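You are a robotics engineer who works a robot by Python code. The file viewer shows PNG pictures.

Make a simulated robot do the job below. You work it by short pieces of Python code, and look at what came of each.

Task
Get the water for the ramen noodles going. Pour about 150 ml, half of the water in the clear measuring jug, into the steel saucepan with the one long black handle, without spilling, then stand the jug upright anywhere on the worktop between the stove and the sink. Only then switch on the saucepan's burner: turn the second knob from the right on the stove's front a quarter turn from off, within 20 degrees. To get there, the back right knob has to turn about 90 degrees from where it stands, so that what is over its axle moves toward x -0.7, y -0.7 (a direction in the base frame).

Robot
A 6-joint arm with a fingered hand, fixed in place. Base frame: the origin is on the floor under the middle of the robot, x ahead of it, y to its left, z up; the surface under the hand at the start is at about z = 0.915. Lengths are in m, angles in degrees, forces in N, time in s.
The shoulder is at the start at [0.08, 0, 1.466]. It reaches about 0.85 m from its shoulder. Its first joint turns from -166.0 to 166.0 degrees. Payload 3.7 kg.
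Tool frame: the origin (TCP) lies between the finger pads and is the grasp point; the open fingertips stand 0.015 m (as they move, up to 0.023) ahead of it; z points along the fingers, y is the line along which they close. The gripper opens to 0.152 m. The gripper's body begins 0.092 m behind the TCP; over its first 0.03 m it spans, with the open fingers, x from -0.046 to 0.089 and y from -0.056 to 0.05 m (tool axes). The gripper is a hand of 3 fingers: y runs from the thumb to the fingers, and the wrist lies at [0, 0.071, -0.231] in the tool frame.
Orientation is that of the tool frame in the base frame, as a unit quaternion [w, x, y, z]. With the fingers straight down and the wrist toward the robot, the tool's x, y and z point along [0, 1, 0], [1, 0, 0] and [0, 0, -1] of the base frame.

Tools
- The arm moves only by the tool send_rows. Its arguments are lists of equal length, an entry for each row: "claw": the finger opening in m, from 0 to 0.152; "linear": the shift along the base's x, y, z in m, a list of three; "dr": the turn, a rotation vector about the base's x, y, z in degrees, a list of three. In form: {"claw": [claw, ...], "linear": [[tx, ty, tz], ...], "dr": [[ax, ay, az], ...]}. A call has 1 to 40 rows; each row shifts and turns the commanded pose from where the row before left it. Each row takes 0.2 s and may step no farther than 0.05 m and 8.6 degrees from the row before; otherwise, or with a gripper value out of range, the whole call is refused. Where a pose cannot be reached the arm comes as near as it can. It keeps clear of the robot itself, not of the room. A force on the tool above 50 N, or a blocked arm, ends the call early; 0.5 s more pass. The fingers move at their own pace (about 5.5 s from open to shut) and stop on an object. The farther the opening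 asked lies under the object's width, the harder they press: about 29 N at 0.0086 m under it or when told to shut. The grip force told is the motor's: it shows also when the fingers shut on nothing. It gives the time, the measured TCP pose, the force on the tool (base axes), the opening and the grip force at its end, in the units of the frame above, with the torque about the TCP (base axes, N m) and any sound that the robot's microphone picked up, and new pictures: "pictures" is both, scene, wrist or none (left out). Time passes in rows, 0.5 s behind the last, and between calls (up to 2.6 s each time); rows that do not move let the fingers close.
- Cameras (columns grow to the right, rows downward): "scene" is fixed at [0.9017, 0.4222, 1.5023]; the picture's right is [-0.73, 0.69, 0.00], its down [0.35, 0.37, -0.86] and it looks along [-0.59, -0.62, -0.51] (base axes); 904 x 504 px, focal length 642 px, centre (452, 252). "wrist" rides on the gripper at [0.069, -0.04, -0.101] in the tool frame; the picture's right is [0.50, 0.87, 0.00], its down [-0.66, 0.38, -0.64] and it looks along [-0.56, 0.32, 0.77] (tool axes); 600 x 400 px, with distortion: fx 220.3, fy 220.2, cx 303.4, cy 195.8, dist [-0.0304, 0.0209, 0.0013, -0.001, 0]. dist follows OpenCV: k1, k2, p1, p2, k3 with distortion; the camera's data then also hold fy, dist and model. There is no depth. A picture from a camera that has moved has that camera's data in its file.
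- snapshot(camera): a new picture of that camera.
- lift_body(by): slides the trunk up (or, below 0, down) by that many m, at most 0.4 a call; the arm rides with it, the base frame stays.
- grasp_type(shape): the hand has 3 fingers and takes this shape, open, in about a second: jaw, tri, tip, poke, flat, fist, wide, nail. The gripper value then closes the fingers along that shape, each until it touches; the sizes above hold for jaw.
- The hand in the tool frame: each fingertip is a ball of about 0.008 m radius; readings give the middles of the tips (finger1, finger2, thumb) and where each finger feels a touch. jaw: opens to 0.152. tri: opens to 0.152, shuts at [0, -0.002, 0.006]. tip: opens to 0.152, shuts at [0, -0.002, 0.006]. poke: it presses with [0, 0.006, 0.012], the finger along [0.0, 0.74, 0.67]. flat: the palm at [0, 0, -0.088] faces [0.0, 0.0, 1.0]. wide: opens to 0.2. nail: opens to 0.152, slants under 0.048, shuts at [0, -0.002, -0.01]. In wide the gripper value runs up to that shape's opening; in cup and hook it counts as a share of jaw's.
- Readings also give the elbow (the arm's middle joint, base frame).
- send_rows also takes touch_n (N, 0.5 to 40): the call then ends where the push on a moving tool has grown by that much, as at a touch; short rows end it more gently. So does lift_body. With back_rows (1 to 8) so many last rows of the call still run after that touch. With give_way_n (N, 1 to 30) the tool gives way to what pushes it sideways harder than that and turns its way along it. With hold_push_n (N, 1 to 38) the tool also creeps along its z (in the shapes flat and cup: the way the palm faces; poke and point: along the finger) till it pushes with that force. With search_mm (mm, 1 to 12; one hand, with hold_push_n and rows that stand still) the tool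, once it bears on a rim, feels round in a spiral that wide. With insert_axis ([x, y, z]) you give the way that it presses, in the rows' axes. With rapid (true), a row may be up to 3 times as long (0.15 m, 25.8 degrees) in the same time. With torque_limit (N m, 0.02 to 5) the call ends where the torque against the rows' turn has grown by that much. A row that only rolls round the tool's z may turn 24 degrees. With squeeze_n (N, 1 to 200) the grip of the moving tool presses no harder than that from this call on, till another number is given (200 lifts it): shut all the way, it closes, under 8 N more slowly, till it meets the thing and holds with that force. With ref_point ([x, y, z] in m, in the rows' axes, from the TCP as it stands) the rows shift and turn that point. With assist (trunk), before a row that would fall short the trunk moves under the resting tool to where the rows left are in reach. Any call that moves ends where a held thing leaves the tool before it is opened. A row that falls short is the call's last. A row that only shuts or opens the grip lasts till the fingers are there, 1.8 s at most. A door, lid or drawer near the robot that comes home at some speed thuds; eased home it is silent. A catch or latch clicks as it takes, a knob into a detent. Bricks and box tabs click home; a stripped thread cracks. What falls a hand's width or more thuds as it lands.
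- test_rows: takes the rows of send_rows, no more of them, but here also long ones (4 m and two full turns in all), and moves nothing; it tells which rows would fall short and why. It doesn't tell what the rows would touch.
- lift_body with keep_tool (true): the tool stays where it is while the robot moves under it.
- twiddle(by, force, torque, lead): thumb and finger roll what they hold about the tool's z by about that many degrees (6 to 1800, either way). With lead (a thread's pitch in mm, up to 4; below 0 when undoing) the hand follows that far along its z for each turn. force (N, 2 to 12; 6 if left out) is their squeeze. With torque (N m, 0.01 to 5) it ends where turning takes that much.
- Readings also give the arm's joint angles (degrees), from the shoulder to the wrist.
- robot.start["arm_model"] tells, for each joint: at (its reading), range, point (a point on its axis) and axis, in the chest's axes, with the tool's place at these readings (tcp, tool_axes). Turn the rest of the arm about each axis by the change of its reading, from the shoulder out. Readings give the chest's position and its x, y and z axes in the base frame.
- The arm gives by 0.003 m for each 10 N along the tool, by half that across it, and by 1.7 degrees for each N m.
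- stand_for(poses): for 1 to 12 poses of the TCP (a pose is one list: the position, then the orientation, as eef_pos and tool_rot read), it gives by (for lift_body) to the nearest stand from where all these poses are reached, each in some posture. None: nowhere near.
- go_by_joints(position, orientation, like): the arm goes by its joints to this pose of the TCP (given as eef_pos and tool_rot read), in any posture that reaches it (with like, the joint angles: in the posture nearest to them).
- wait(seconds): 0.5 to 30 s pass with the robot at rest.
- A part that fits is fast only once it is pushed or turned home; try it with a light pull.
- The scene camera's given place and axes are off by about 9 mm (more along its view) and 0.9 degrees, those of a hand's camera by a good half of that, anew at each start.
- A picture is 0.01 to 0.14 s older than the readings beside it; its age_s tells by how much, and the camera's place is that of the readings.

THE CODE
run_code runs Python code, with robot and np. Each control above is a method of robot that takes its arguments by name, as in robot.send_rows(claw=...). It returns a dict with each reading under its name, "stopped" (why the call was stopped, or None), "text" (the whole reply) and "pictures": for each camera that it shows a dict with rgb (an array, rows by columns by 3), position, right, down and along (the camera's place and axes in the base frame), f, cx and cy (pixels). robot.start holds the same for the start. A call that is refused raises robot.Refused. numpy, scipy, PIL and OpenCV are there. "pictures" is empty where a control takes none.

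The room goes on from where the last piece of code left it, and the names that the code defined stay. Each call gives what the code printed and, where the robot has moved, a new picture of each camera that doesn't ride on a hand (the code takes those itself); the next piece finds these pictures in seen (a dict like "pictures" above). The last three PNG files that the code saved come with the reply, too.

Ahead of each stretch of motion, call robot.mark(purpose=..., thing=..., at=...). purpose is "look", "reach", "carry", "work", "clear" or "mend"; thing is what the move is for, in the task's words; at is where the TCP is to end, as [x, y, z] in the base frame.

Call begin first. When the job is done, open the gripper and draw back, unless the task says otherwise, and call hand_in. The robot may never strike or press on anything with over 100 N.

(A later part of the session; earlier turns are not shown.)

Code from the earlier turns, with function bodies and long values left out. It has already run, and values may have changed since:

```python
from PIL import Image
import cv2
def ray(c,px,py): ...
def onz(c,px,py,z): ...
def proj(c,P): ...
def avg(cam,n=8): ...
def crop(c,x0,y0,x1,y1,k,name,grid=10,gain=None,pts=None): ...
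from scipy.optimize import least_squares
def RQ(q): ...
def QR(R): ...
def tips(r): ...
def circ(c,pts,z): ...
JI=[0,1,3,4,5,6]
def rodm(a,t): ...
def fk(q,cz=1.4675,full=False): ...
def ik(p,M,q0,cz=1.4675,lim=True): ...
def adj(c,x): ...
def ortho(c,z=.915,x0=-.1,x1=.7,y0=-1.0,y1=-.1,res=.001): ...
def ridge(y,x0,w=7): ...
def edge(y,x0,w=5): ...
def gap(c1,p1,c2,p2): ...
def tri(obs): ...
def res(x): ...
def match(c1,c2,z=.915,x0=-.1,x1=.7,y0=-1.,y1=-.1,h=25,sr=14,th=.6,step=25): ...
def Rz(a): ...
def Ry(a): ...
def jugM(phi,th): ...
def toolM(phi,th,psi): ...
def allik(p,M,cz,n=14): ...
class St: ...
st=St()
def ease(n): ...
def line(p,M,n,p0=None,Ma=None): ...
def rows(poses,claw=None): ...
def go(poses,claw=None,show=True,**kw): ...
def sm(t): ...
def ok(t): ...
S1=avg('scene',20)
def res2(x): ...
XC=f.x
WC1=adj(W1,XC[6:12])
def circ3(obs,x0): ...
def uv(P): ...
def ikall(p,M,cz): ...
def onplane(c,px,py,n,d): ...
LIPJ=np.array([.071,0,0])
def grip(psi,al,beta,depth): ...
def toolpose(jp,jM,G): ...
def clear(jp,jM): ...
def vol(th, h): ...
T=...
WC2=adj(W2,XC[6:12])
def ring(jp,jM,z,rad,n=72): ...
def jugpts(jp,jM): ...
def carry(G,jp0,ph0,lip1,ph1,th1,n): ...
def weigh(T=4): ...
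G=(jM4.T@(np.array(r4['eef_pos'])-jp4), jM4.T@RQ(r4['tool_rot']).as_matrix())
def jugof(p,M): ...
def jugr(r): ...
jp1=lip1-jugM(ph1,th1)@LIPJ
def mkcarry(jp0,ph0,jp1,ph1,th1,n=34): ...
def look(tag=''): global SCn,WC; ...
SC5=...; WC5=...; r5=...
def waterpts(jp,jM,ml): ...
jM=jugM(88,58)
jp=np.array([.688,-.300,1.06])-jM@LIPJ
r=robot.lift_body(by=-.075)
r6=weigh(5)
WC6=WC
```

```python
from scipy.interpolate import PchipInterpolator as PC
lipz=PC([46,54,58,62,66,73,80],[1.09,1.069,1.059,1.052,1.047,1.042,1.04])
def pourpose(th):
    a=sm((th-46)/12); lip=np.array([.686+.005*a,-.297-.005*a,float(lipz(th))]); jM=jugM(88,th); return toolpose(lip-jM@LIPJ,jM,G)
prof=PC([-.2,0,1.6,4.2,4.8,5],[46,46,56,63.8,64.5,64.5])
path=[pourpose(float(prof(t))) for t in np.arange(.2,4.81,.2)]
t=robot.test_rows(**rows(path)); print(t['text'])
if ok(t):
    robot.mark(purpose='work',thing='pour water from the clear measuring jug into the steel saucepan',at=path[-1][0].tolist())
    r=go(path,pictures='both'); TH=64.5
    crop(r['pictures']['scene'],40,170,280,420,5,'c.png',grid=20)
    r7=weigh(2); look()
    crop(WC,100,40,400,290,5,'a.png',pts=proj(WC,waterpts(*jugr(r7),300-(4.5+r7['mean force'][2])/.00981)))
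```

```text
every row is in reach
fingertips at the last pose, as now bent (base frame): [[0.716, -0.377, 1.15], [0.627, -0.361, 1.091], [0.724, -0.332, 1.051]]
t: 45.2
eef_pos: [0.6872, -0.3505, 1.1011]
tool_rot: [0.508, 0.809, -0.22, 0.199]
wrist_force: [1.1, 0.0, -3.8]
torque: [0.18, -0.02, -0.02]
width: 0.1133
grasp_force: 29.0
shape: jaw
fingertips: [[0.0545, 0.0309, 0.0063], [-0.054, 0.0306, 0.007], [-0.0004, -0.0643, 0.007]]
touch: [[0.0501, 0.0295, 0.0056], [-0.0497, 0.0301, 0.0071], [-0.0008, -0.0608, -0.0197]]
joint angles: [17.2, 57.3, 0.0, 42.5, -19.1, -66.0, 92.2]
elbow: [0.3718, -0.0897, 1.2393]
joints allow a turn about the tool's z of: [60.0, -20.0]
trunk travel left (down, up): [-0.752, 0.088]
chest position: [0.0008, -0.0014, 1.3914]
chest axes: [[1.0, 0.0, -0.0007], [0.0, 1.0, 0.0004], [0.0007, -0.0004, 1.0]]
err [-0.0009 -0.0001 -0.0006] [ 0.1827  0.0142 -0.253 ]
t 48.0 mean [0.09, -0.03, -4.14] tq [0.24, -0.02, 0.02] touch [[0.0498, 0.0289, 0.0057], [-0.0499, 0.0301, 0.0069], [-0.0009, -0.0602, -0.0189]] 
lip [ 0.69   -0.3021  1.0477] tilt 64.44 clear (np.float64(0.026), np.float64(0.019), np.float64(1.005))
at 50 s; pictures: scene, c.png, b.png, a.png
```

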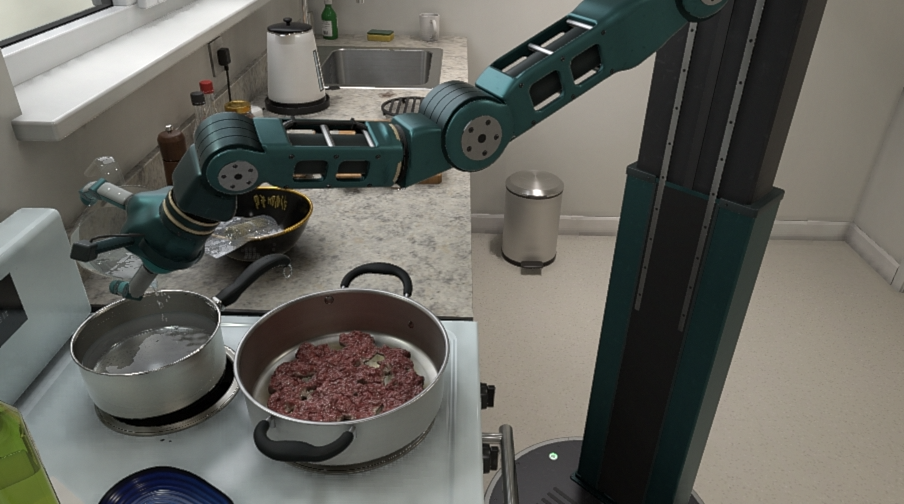

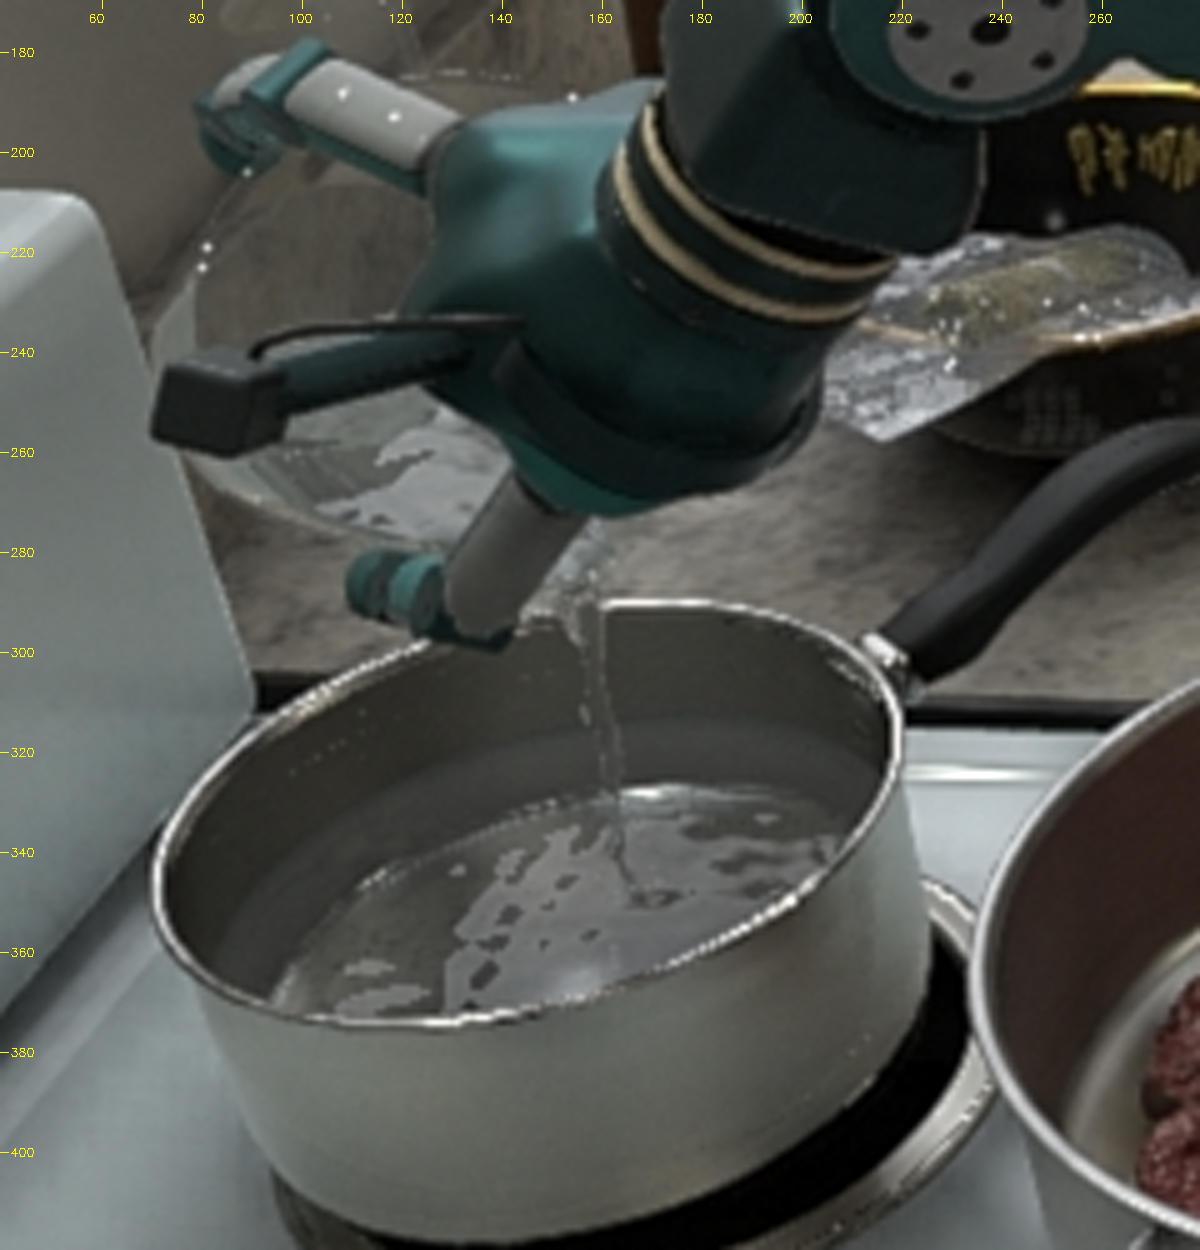

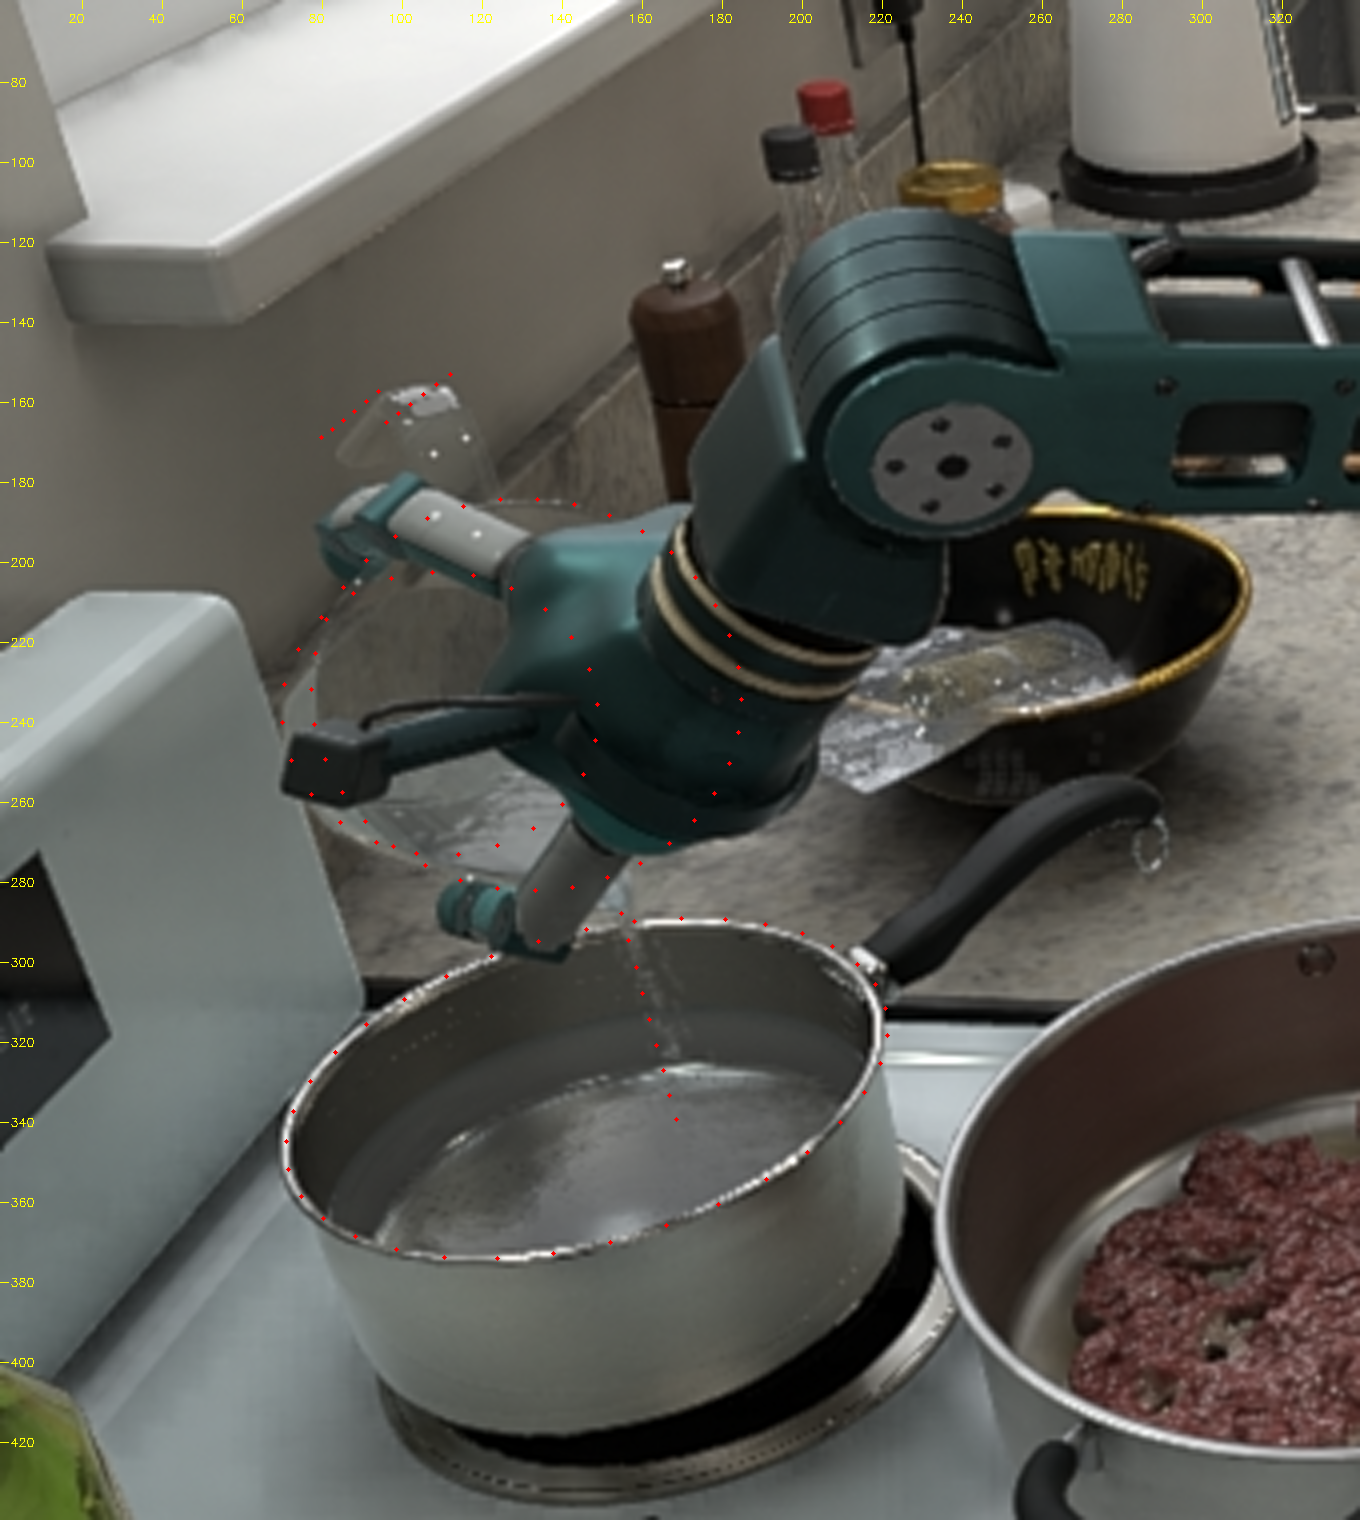

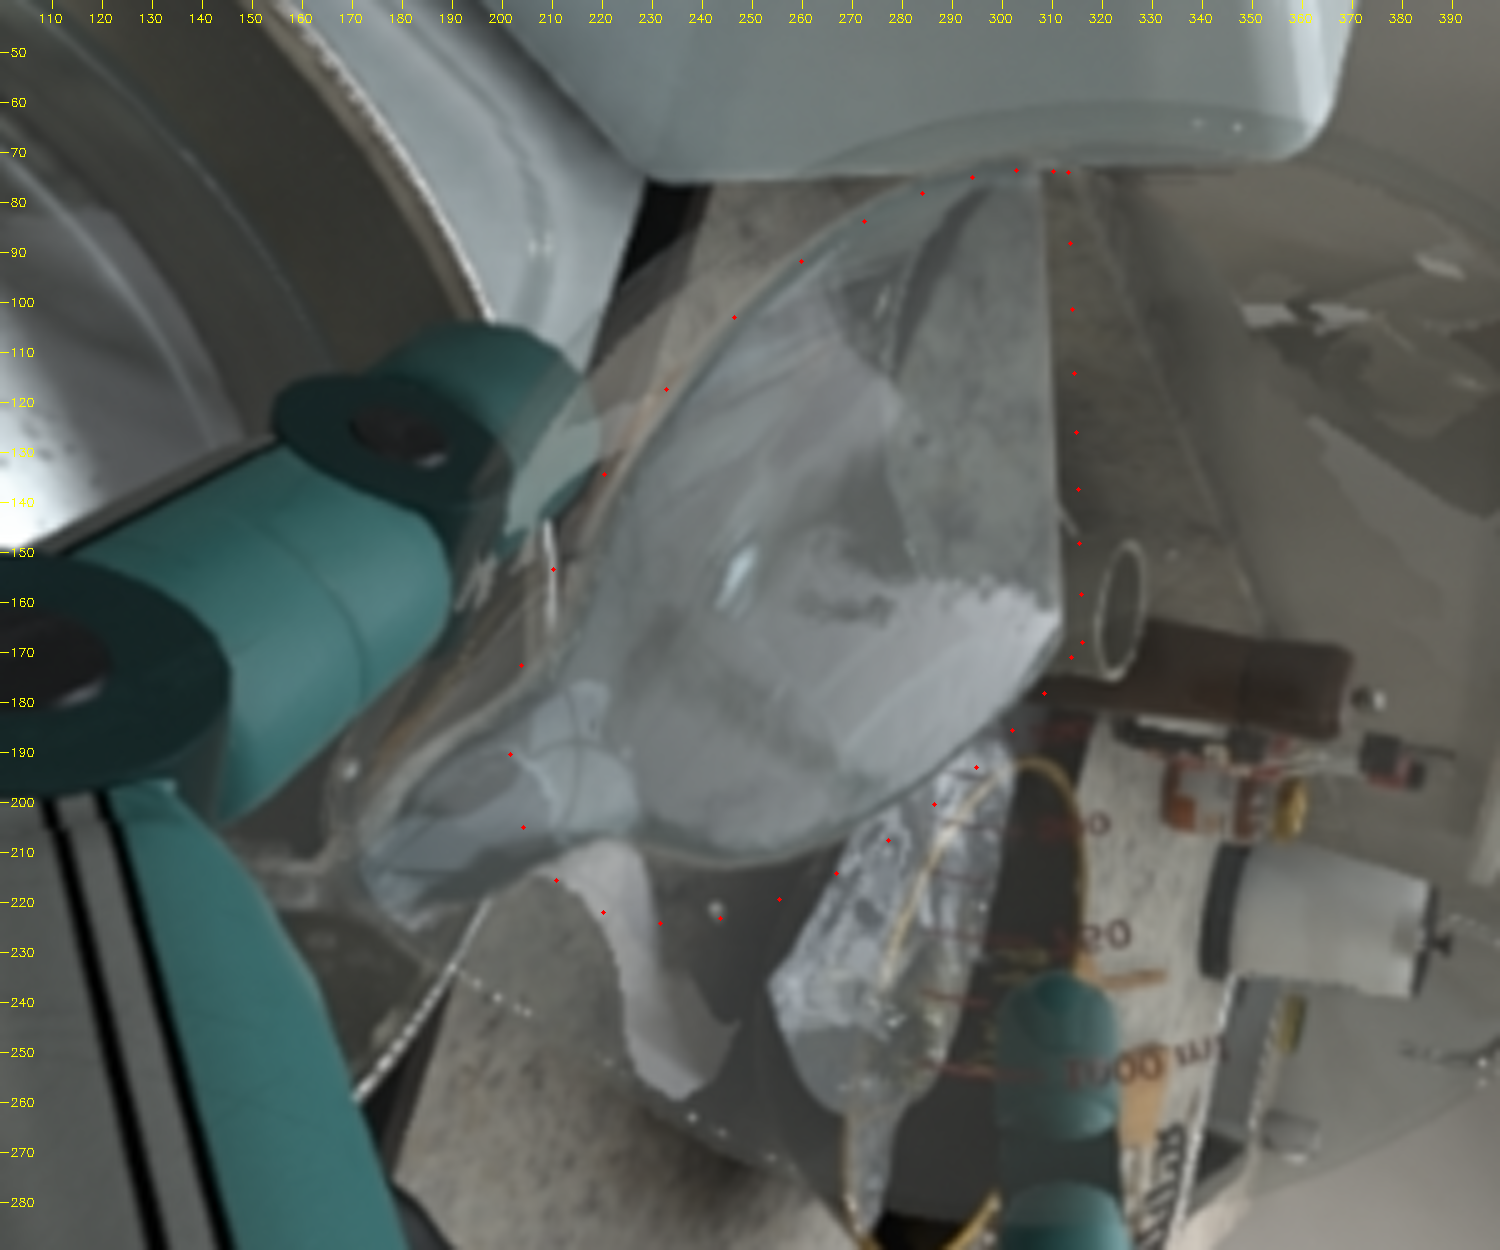

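```python
def level(c,r,lo=100,hi=300,adjd=False):
    if not adjd: c=adj(c,XC[6:12])
    jp,jM=jugr(r); th=np.degrees(np.arccos(jM[2,2])); up=jM[2]; n=np.linalg.norm(up[:2]); u2=up[:2]/n
    ds=np.arange(-.045,.035,.0005); Vs=np.array([vol(th,d*n-.1415*up[2]) for d in ds]); k=(Vs>lo)&(Vs<hi); ds=ds[k]; Vs=Vs[k]
    ss=np.linspace(-.04,.04,41); xy=ds[:,None,None]*u2+ss[None,:,None]*np.array([-u2[1],u2[0]])
    P=np.concatenate([xy,np.full(xy.shape[:2]+(1,),-.1415)],2).reshape(-1,3)@jM.T+jp
    px=proj(c,P).reshape(len(ds),-1,2).astype(np.float32)
    gx=-cv2.Sobel(cv2.GaussianBlur(np.asarray(c['rgb'],np.float32)[...,1:].mean(2),(0,0),.8),cv2.CV_32F,1,0)/8
    v=cv2.remap(gx,px[...,0]-1.3,px[...,1],cv2.INTER_LINEAR); m=(px[...,1]>86)&(px[...,1]<142)
    sc=(v.clip(-12,12)*m).sum(1)/m.sum(1); i=sc.argmax(); return Vs[i],sc[i]
LOG=[]
def cut(hold):
    global TH
    ths=[TH]*hold+[TH-d for d in (3.5,8.5,12.5,15,16)]; TH=ths[-1]
    return go([pourpose(a) for a in ths],show=False,pictures='both')
try:
    r=go([pourpose(a) for a in (66,67.2,67.7)],show=False,pictures='wrist'); TH=67.7
    Ve,sc=level(r['pictures']['wrist'],r,160,235); Q=12.; t0=r['t']; LOG.append((r,Ve,sc,Q)); gapt=.4
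    while True:
        T=(Ve-151)/Q-(.45+gapt)
        if T<.9+gapt or r['t']-t0>5.5 or sc<1.5: break
        tp=r['t']; d=min(1.1,72-TH)
        r=go([pourpose(TH+d/2),pourpose(TH+d)],show=False,pictures='wrist'); TH+=d; dt=r['t']-tp; gapt=max(dt-.9,.1)
        Vn,sc=level(r['pictures']['wrist'],r,Ve-28*dt,Ve-3*dt); Q=.4*Q+.6*(Ve-Vn)/dt; Ve=Vn; LOG.append((r,Ve,sc,Q))
    hold=int(np.clip(round(T/.2),0,6)) if sc>=1.5 else 0
except Exception as e:
    print('error',repr(e)); hold=0
rc=cut(hold)
for a,b,c_,d in LOG: print(a['t'],round(b),round(c_,1),round(d,1))
print('hold',hold,'t',rc['t'],TH)
r8=weigh(6); look(); WC8=WC
print('by weight',300-(4.5+r8['mean force'][2])/.00981,'by sight',level(WC,r8,80,260,True),'check on full',level(WC6,r6,250,350,True))
crop(WC,100,40,400,290,5,'a.png',pts=proj(WC,waterpts(*jugr(r8),150)))
Image.fromarray(np.hstack([l[0]['pictures']['wrist']['rgb'][50:280,120:340] for l in LOG])).resize((440*len(LOG),460),Image.BICUBIC).save('c.png')
```

```text
53.9 186 10.5 12.0
55.0 180 5.5 8.3
56.0 161 11.7 14.3
hold 1 t 57.9 53.89999999999999
t 64.0 mean [-0.2, -0.04, -3.18] tq [0.18, 0.03, 0.02] touch [[0.0502, 0.0303, 0.0067], [-0.0502, 0.0305, 0.0072], [-0.0008, -0.0606, -0.0183]] 
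lip [ 0.6885 -0.3008  1.0693] tilt 53.68 clear (np.float64(0.028), np.float64(0.02), np.float64(1.001))
by weight 165.4434250764526 by sight (np.float64(167.244722146315), np.float64(9.255046703197339)) check on full (np.float64(285.7668578720762), np.float64(4.080677173755787))
at 64 s; pictures: scene, b.png, a.png, c.png
```

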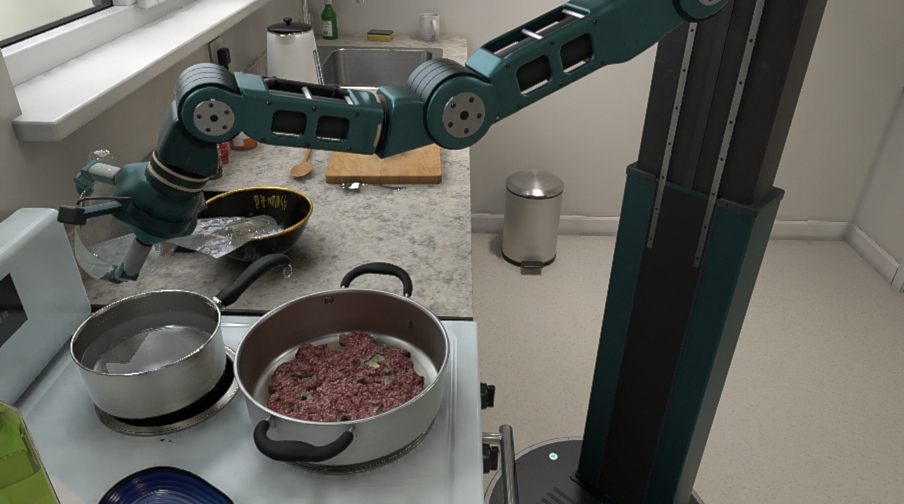

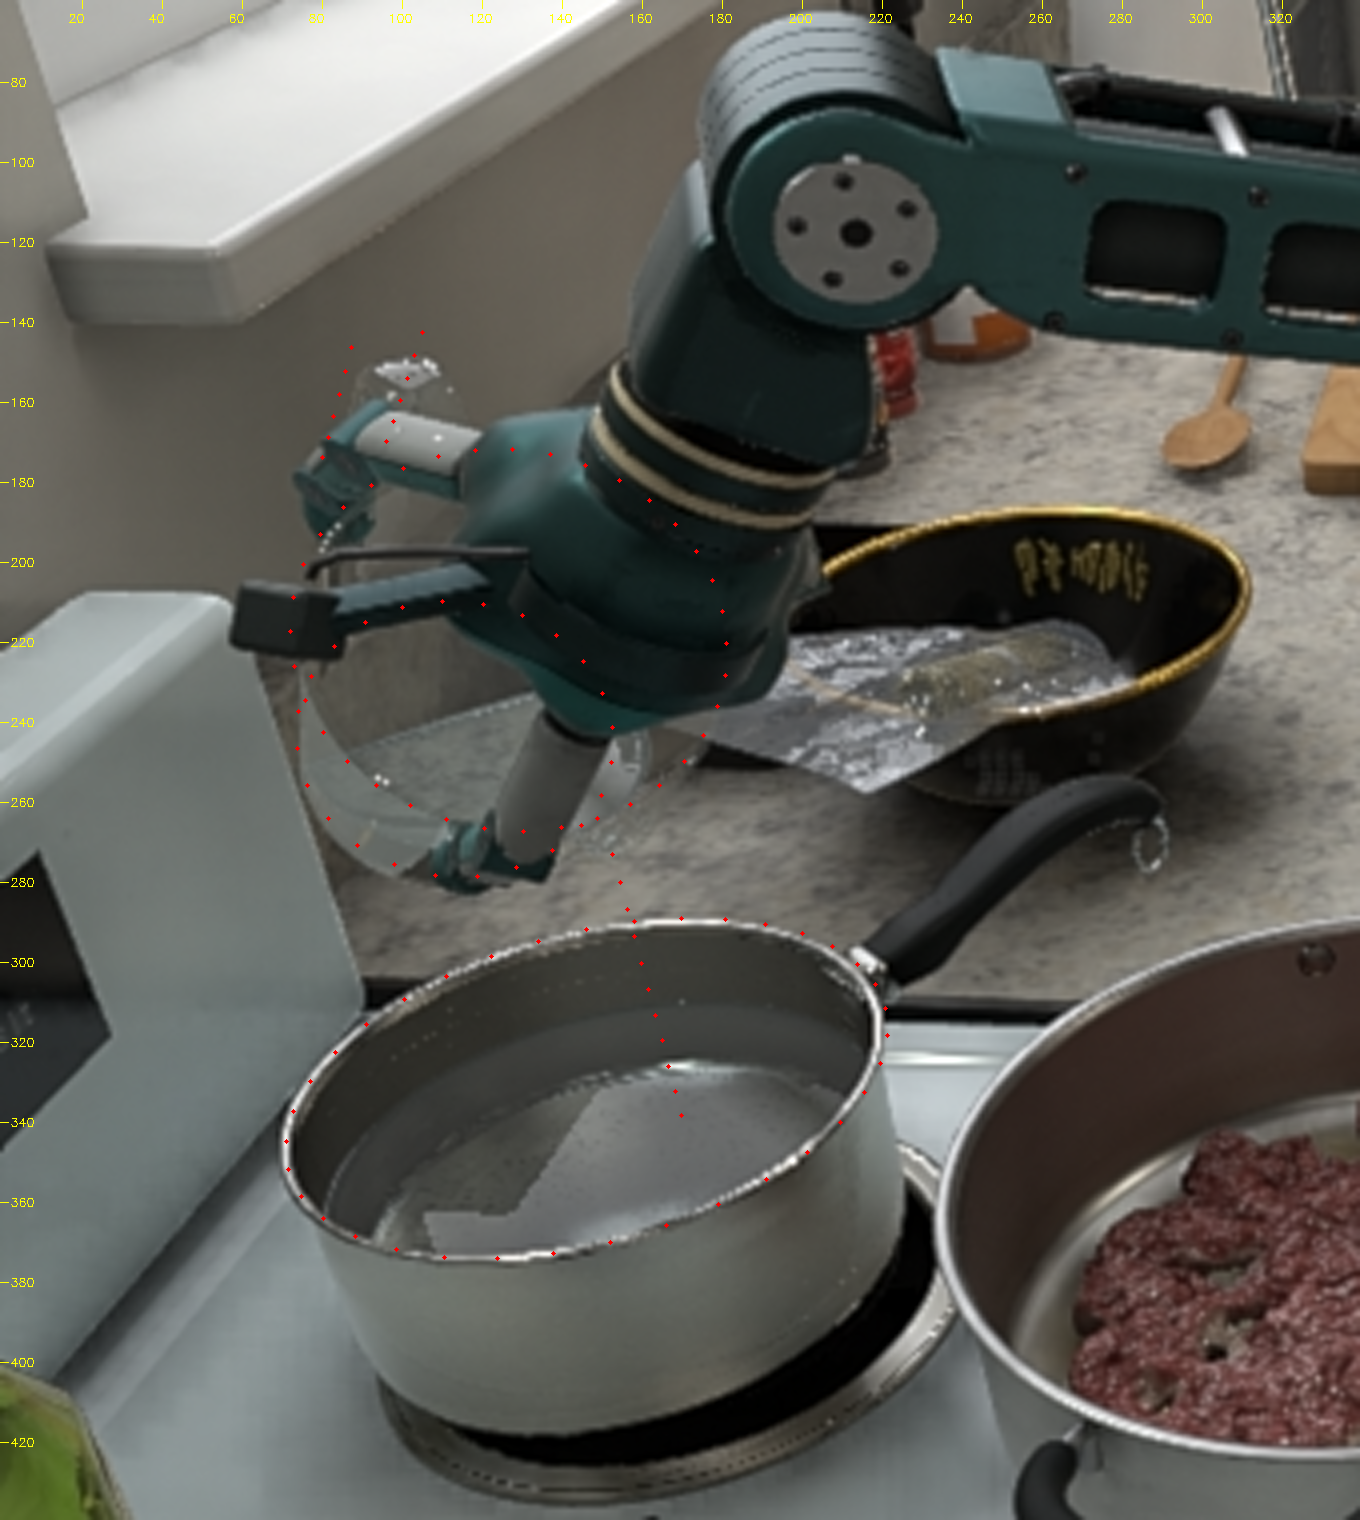

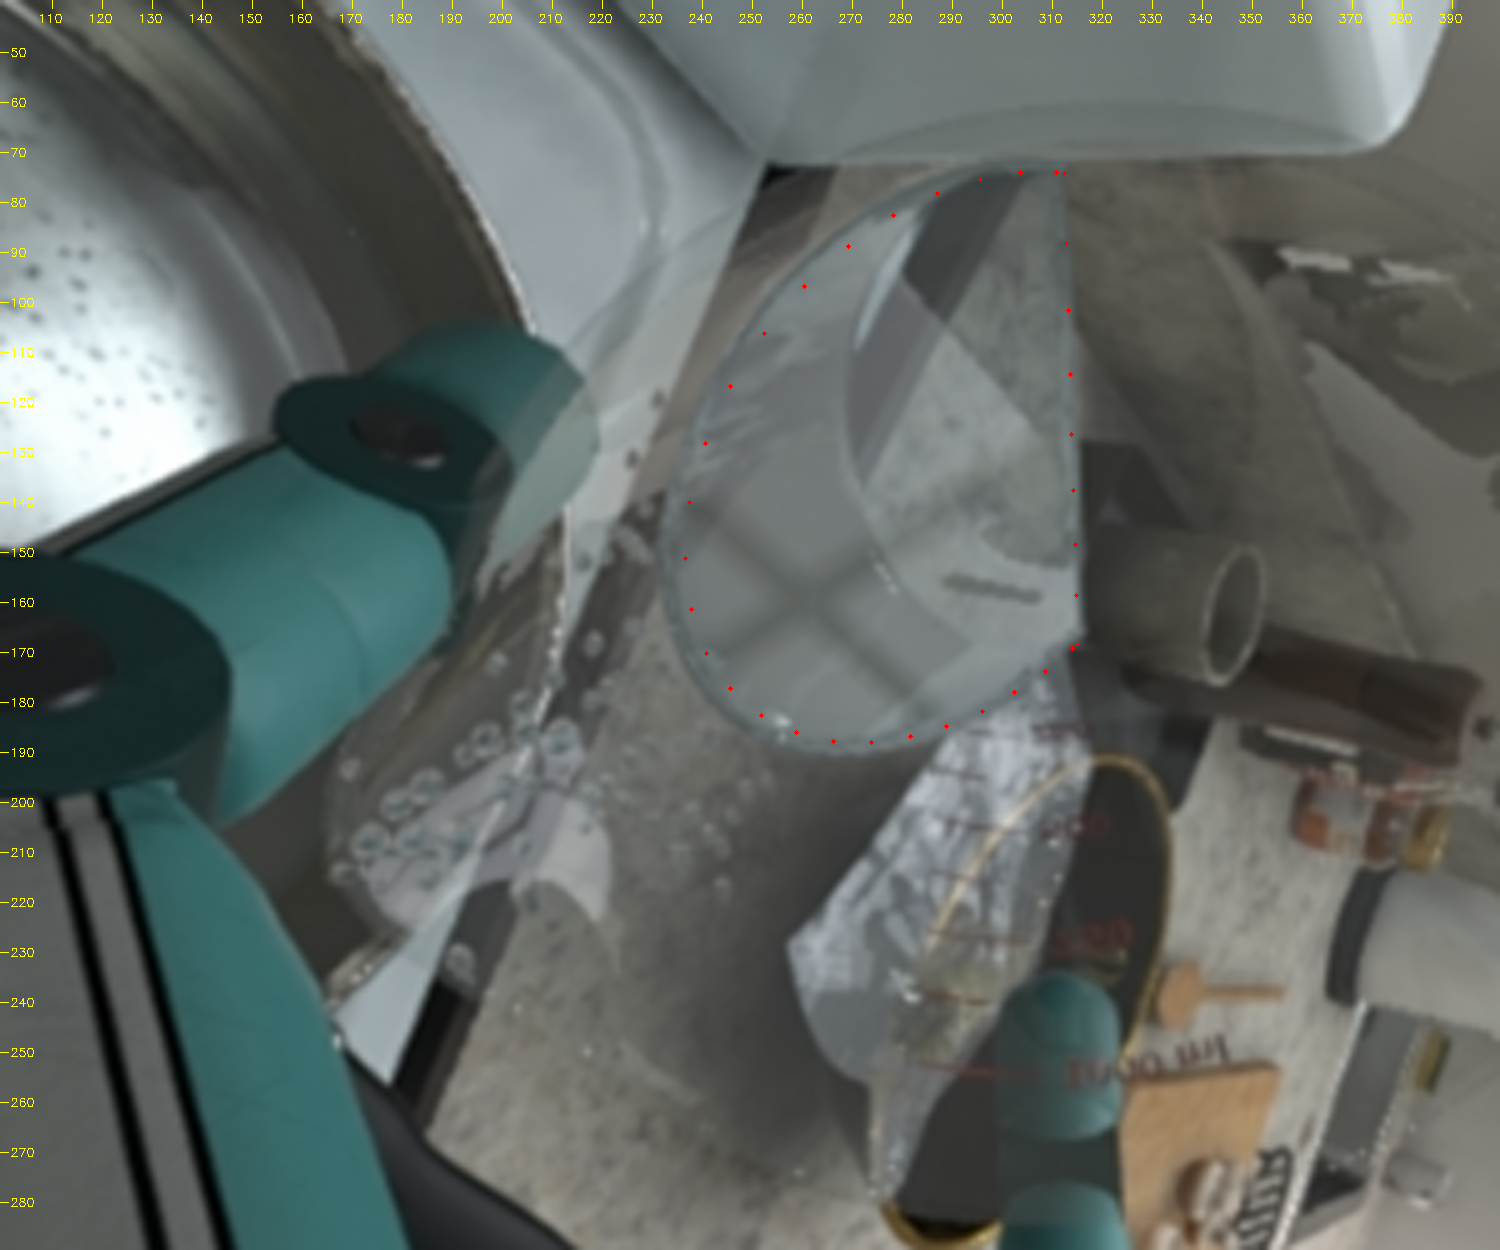

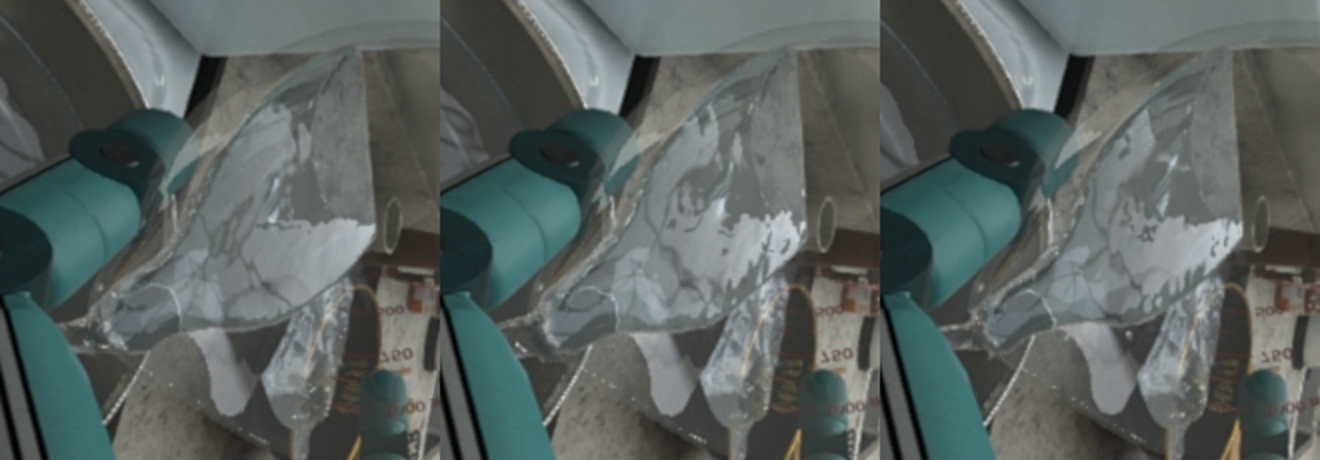

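```python
r9=weigh(8); print('by weight',300-(4.5+r9['mean force'][2])/.00981)
# outline fit of the water in the jug
def fitV(c,r,pts,V0):
    jp,jM=jugr(r)
    def f(x):
        th=np.degrees(np.arccos(jM[2,2])); from scipy.optimize import brentq
        h=brentq(lambda h:vol(th,h)-x[0],-.2,.1); o=[]; j2=jp+jM@np.array([x[1],x[2],0])/1000
        for q in pts:
            L=jM.T@(onz(c,*q,j2[2]+h)-j2); o.append(max(np.hypot(*L[:2])-(.0572+.0657*L[2]),-.1415-L[2])*1000)
        return np.r_[o,x[1]/1.5,x[2]/1.5]
    z=least_squares(f,[V0,0,0],diff_step=None,x_scale=[10,1,1]); return z.x,z.fun.round(1)
print(fitV(WC6,r6,[(228.5,155),(231.5,133),(243,110),(262,88.5),(282,76.5),(232,178),(245,193.5),(268,200.3),(295,194.5),(315,182),(341.3,100),(341.2,120),(340.8,140)],300))
print(fitV(WC8,r8,[(232.3,152),(236,128),(248,106),(267,87),(286,76),(236,171),(249,185),(268,190.5),(290,185),(302,178),(313.7,95),(315.2,120),(316,145)],165))
def edgeY(c,x,y0,y1):
    g=c['rgb'].mean(2)[y0:y1,x-2:x+3].mean(1); return g.round(0)
for x in (150,180):
    print(edgeY(S1,x,306,322)); print(edgeY(SCn,x,306,322))
Vinf=PC(np.arange(46,80),[vol(a,max(-.0695*np.sin(np.radians(a)),-1)) for a in np.arange(46,80)])
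def sim(ts,ths,V,c,n=1.5,tend=None):
    out=[]
    for t in np.arange(ts[0],(tend or ts[-1])+1,.02):
        V-=.02*c*max(V-Vinf(np.interp(t-.27,ts,ths)),0)**n; out.append((t,V))
    return np.array(out)
ts=list(39.9+np.arange(0,4.81,.2))+[52.8,53.,53.2,53.4,54.1,54.5,55.1,55.5,56.4,56.6,56.8,57.0]; ths=list(prof(np.arange(0,4.81,.2)))+[64.5,66,67.2,67.7,67.7,68.8,68.8,69.9,69.9,66.4,61.4,57.4]
for n,cs in ((1.5,(.009,.01,.011)),(2.5,(.00009,.0001,.00011))):
    for c in cs:
        o=sim(ts,ths,300,c,n); print(n,c,np.interp([47,49,53.9,55,56,58],o[:,0],o[:,1]).round(0))
```

```text
t 72.0 mean [-0.02, 0.04, -3.29] tq [0.19, -0.02, -0.03] touch [[0.0503, 0.0292, 0.0056], [-0.0509, 0.0293, 0.007], [-0.0013, -0.0614, -0.0194]] 
by weight 176.6564729867482
(array([296.5864,   0.9127,  -0.8193]), array([-0.5, -0.3, -0.4,  0.1,  0.3,  0.4,  0.7,  0.5, -0.2, -1. , -0.3,  0.2,  0.3,  0.6, -0.5]))
(array([169.2828,   1.5472,  -1.0488]), array([-0.1,  0.1,  0.1, -0. ,  0.2,  0.2,  0.1,  0.6,  0. , -0.7, -0.9,  0.3,  0.6,  1. , -0.7]))
[61. 61. 60. 61. 61. 60. 60. 60. 60. 60. 59. 58. 64. 67. 68. 68.]
[60. 60. 60. 60. 59. 59. 58. 58. 64. 67. 68. 68. 68. 67. 66. 65.]
[56. 56. 56. 56. 56. 56. 56. 55. 55. 63. 65. 66. 66. 65. 64. 63.]
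[55. 55. 55. 54. 56. 61. 65. 66. 66. 66. 65. 65. 64. 63. 62. 61.]
1.5 0.009 [261. 246. 218. 207. 197. 188.]
1.5 0.01 [258. 243. 214. 203. 192. 183.]
1.5 0.011 [255. 239. 210. 198. 187. 178.]
2.5 9e-05 [261. 247. 223. 210. 198. 189.]
2.5 0.0001 [258. 244. 220. 207. 194. 185.]
2.5 0.00011 [255. 242. 217. 204. 191. 182.]
at 72 s; pictures: scene
```

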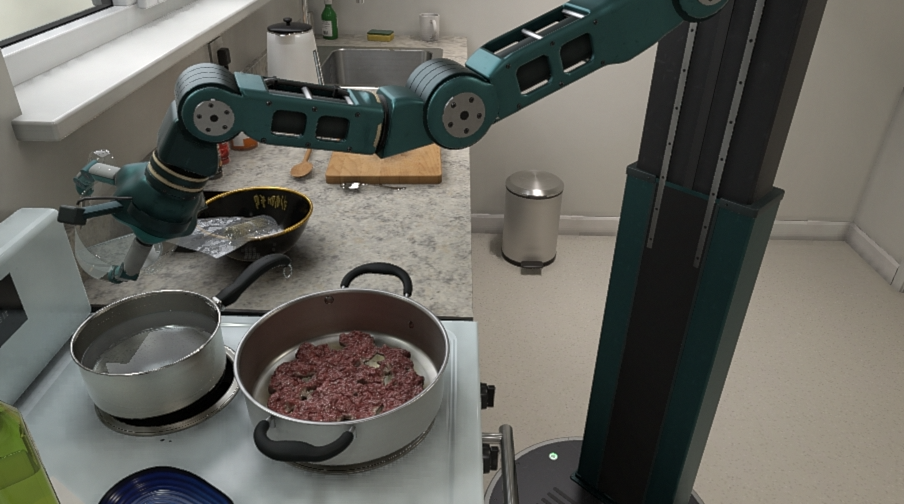

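```python
from scipy.optimize import brentq
cs={n:brentq(lambda c:sim(ts,ths,298,c,n)[-1,1]-170,lo,hi) for n,lo,hi in ((1.5,.005,.03),(2.5,.00005,.0006))}; print(cs)
best=None
for hold in range(0,10):
    seq=list(TH+(72-TH)*ease(9))+[72]*hold+[68.5,63.5,58.5,54,50.5,48,46.5,46]
    d=[170-sim(.2*np.arange(len(seq)+1),[TH]+seq,170,cs[n],n)[-1,1] for n in cs]; print(hold,np.round(d,1))
    if best is None or abs(np.mean(d)-22)<best[0]: best=(abs(np.mean(d)-22),seq)
path=[pourpose(a) for a in best[1]]
t=robot.test_rows(**rows(path)); print(t['text'])
if ok(t):
    robot.mark(purpose='work',thing='pour water from the clear measuring jug into the steel saucepan',at=path[-1][0].tolist())
    r=go(path); TH=46
    r10=weigh(6); look(); WC10=WC
    print('by weight',300-(4.5+r10['mean force'][2])/.00981,'by sight',level(WC,r10,80,260,True))
    crop(WC,100,40,400,290,5,'a.png',pts=proj(WC,waterpts(*jugr(r10),150)))
    for x in (150,180): print(edgeY(SCn,x,306,322))
```

```text
{1.5: 0.012895463400864275, 2.5: 0.000152469563338091}
0 [9.4 9.7]
1 [12.  12.9]
2 [14.6 15.8]
3 [17.  18.5]
4 [19.4 21. ]
5 [21.6 23.4]
6 [23.8 25.7]
7 [25.9 27.8]
8 [28.  29.7]
9 [29.9 31.6]
every row is in reach
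fingertips at the last pose, as now bent (base frame): [[0.71, -0.401, 1.163], [0.621, -0.367, 1.111], [0.719, -0.327, 1.083]]
t: 77.0
eef_pos: [0.6823, -0.3601, 1.1233]
tool_rot: [0.369, 0.88, -0.248, 0.166]
wrist_force: [-0.2, -0.4, -3.9]
torque: [0.1, 0.02, -0.02]
width: 0.1132
grasp_force: 29.1
shape: jaw
fingertips: [[0.0545, 0.0309, 0.0063], [-0.054, 0.0306, 0.007], [-0.0004, -0.0643, 0.007]]
touch: [[0.0499, 0.0283, 0.0062], [-0.0498, 0.03, 0.0072], [-0.002, -0.0611, -0.0188]]
joint angles: [23.5, 65.0, 0.0, 41.3, 1.1, -77.9, 87.5]
elbow: [0.3785, -0.1286, 1.2794]
joints allow a turn about the tool's z of: [70.0, -10.0]
trunk travel left (down, up): [-0.752, 0.088]
chest position: [0.0006, -0.0013, 1.3914]
chest axes: [[1.0, 0.0, -0.0005], [0.0, 1.0, 0.0004], [0.0005, -0.0004, 1.0]]
err [-0.0003 -0.0004 -0.0017] [0.2628 0.2077 0.234 ]
t 83.0 mean [-0.08, -0.09, -3.06] tq [0.15, 0.03, 0.02] touch [[0.05, 0.029, 0.0051], [-0.0502, 0.0299, 0.0074], [-0.0008, -0.0603, -0.0189]] 
lip [ 0.6853 -0.297   1.0887] tilt 45.85 clear (np.float64(0.028), np.float64(0.027), np.float64(1.003))
by weight 153.21100917431193 by sight (np.float64(135.99374538923183), np.float64(6.804323549623843))
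[61. 61. 61. 61. 60. 60. 58. 63. 68. 69. 70. 70. 70. 68. 67. 66.]
[55. 55. 55. 57. 59. 65. 66. 66. 66. 66. 65. 65. 64. 63. 62. 60.]
at 83 s; pictures: scene, b.png, a.png
```

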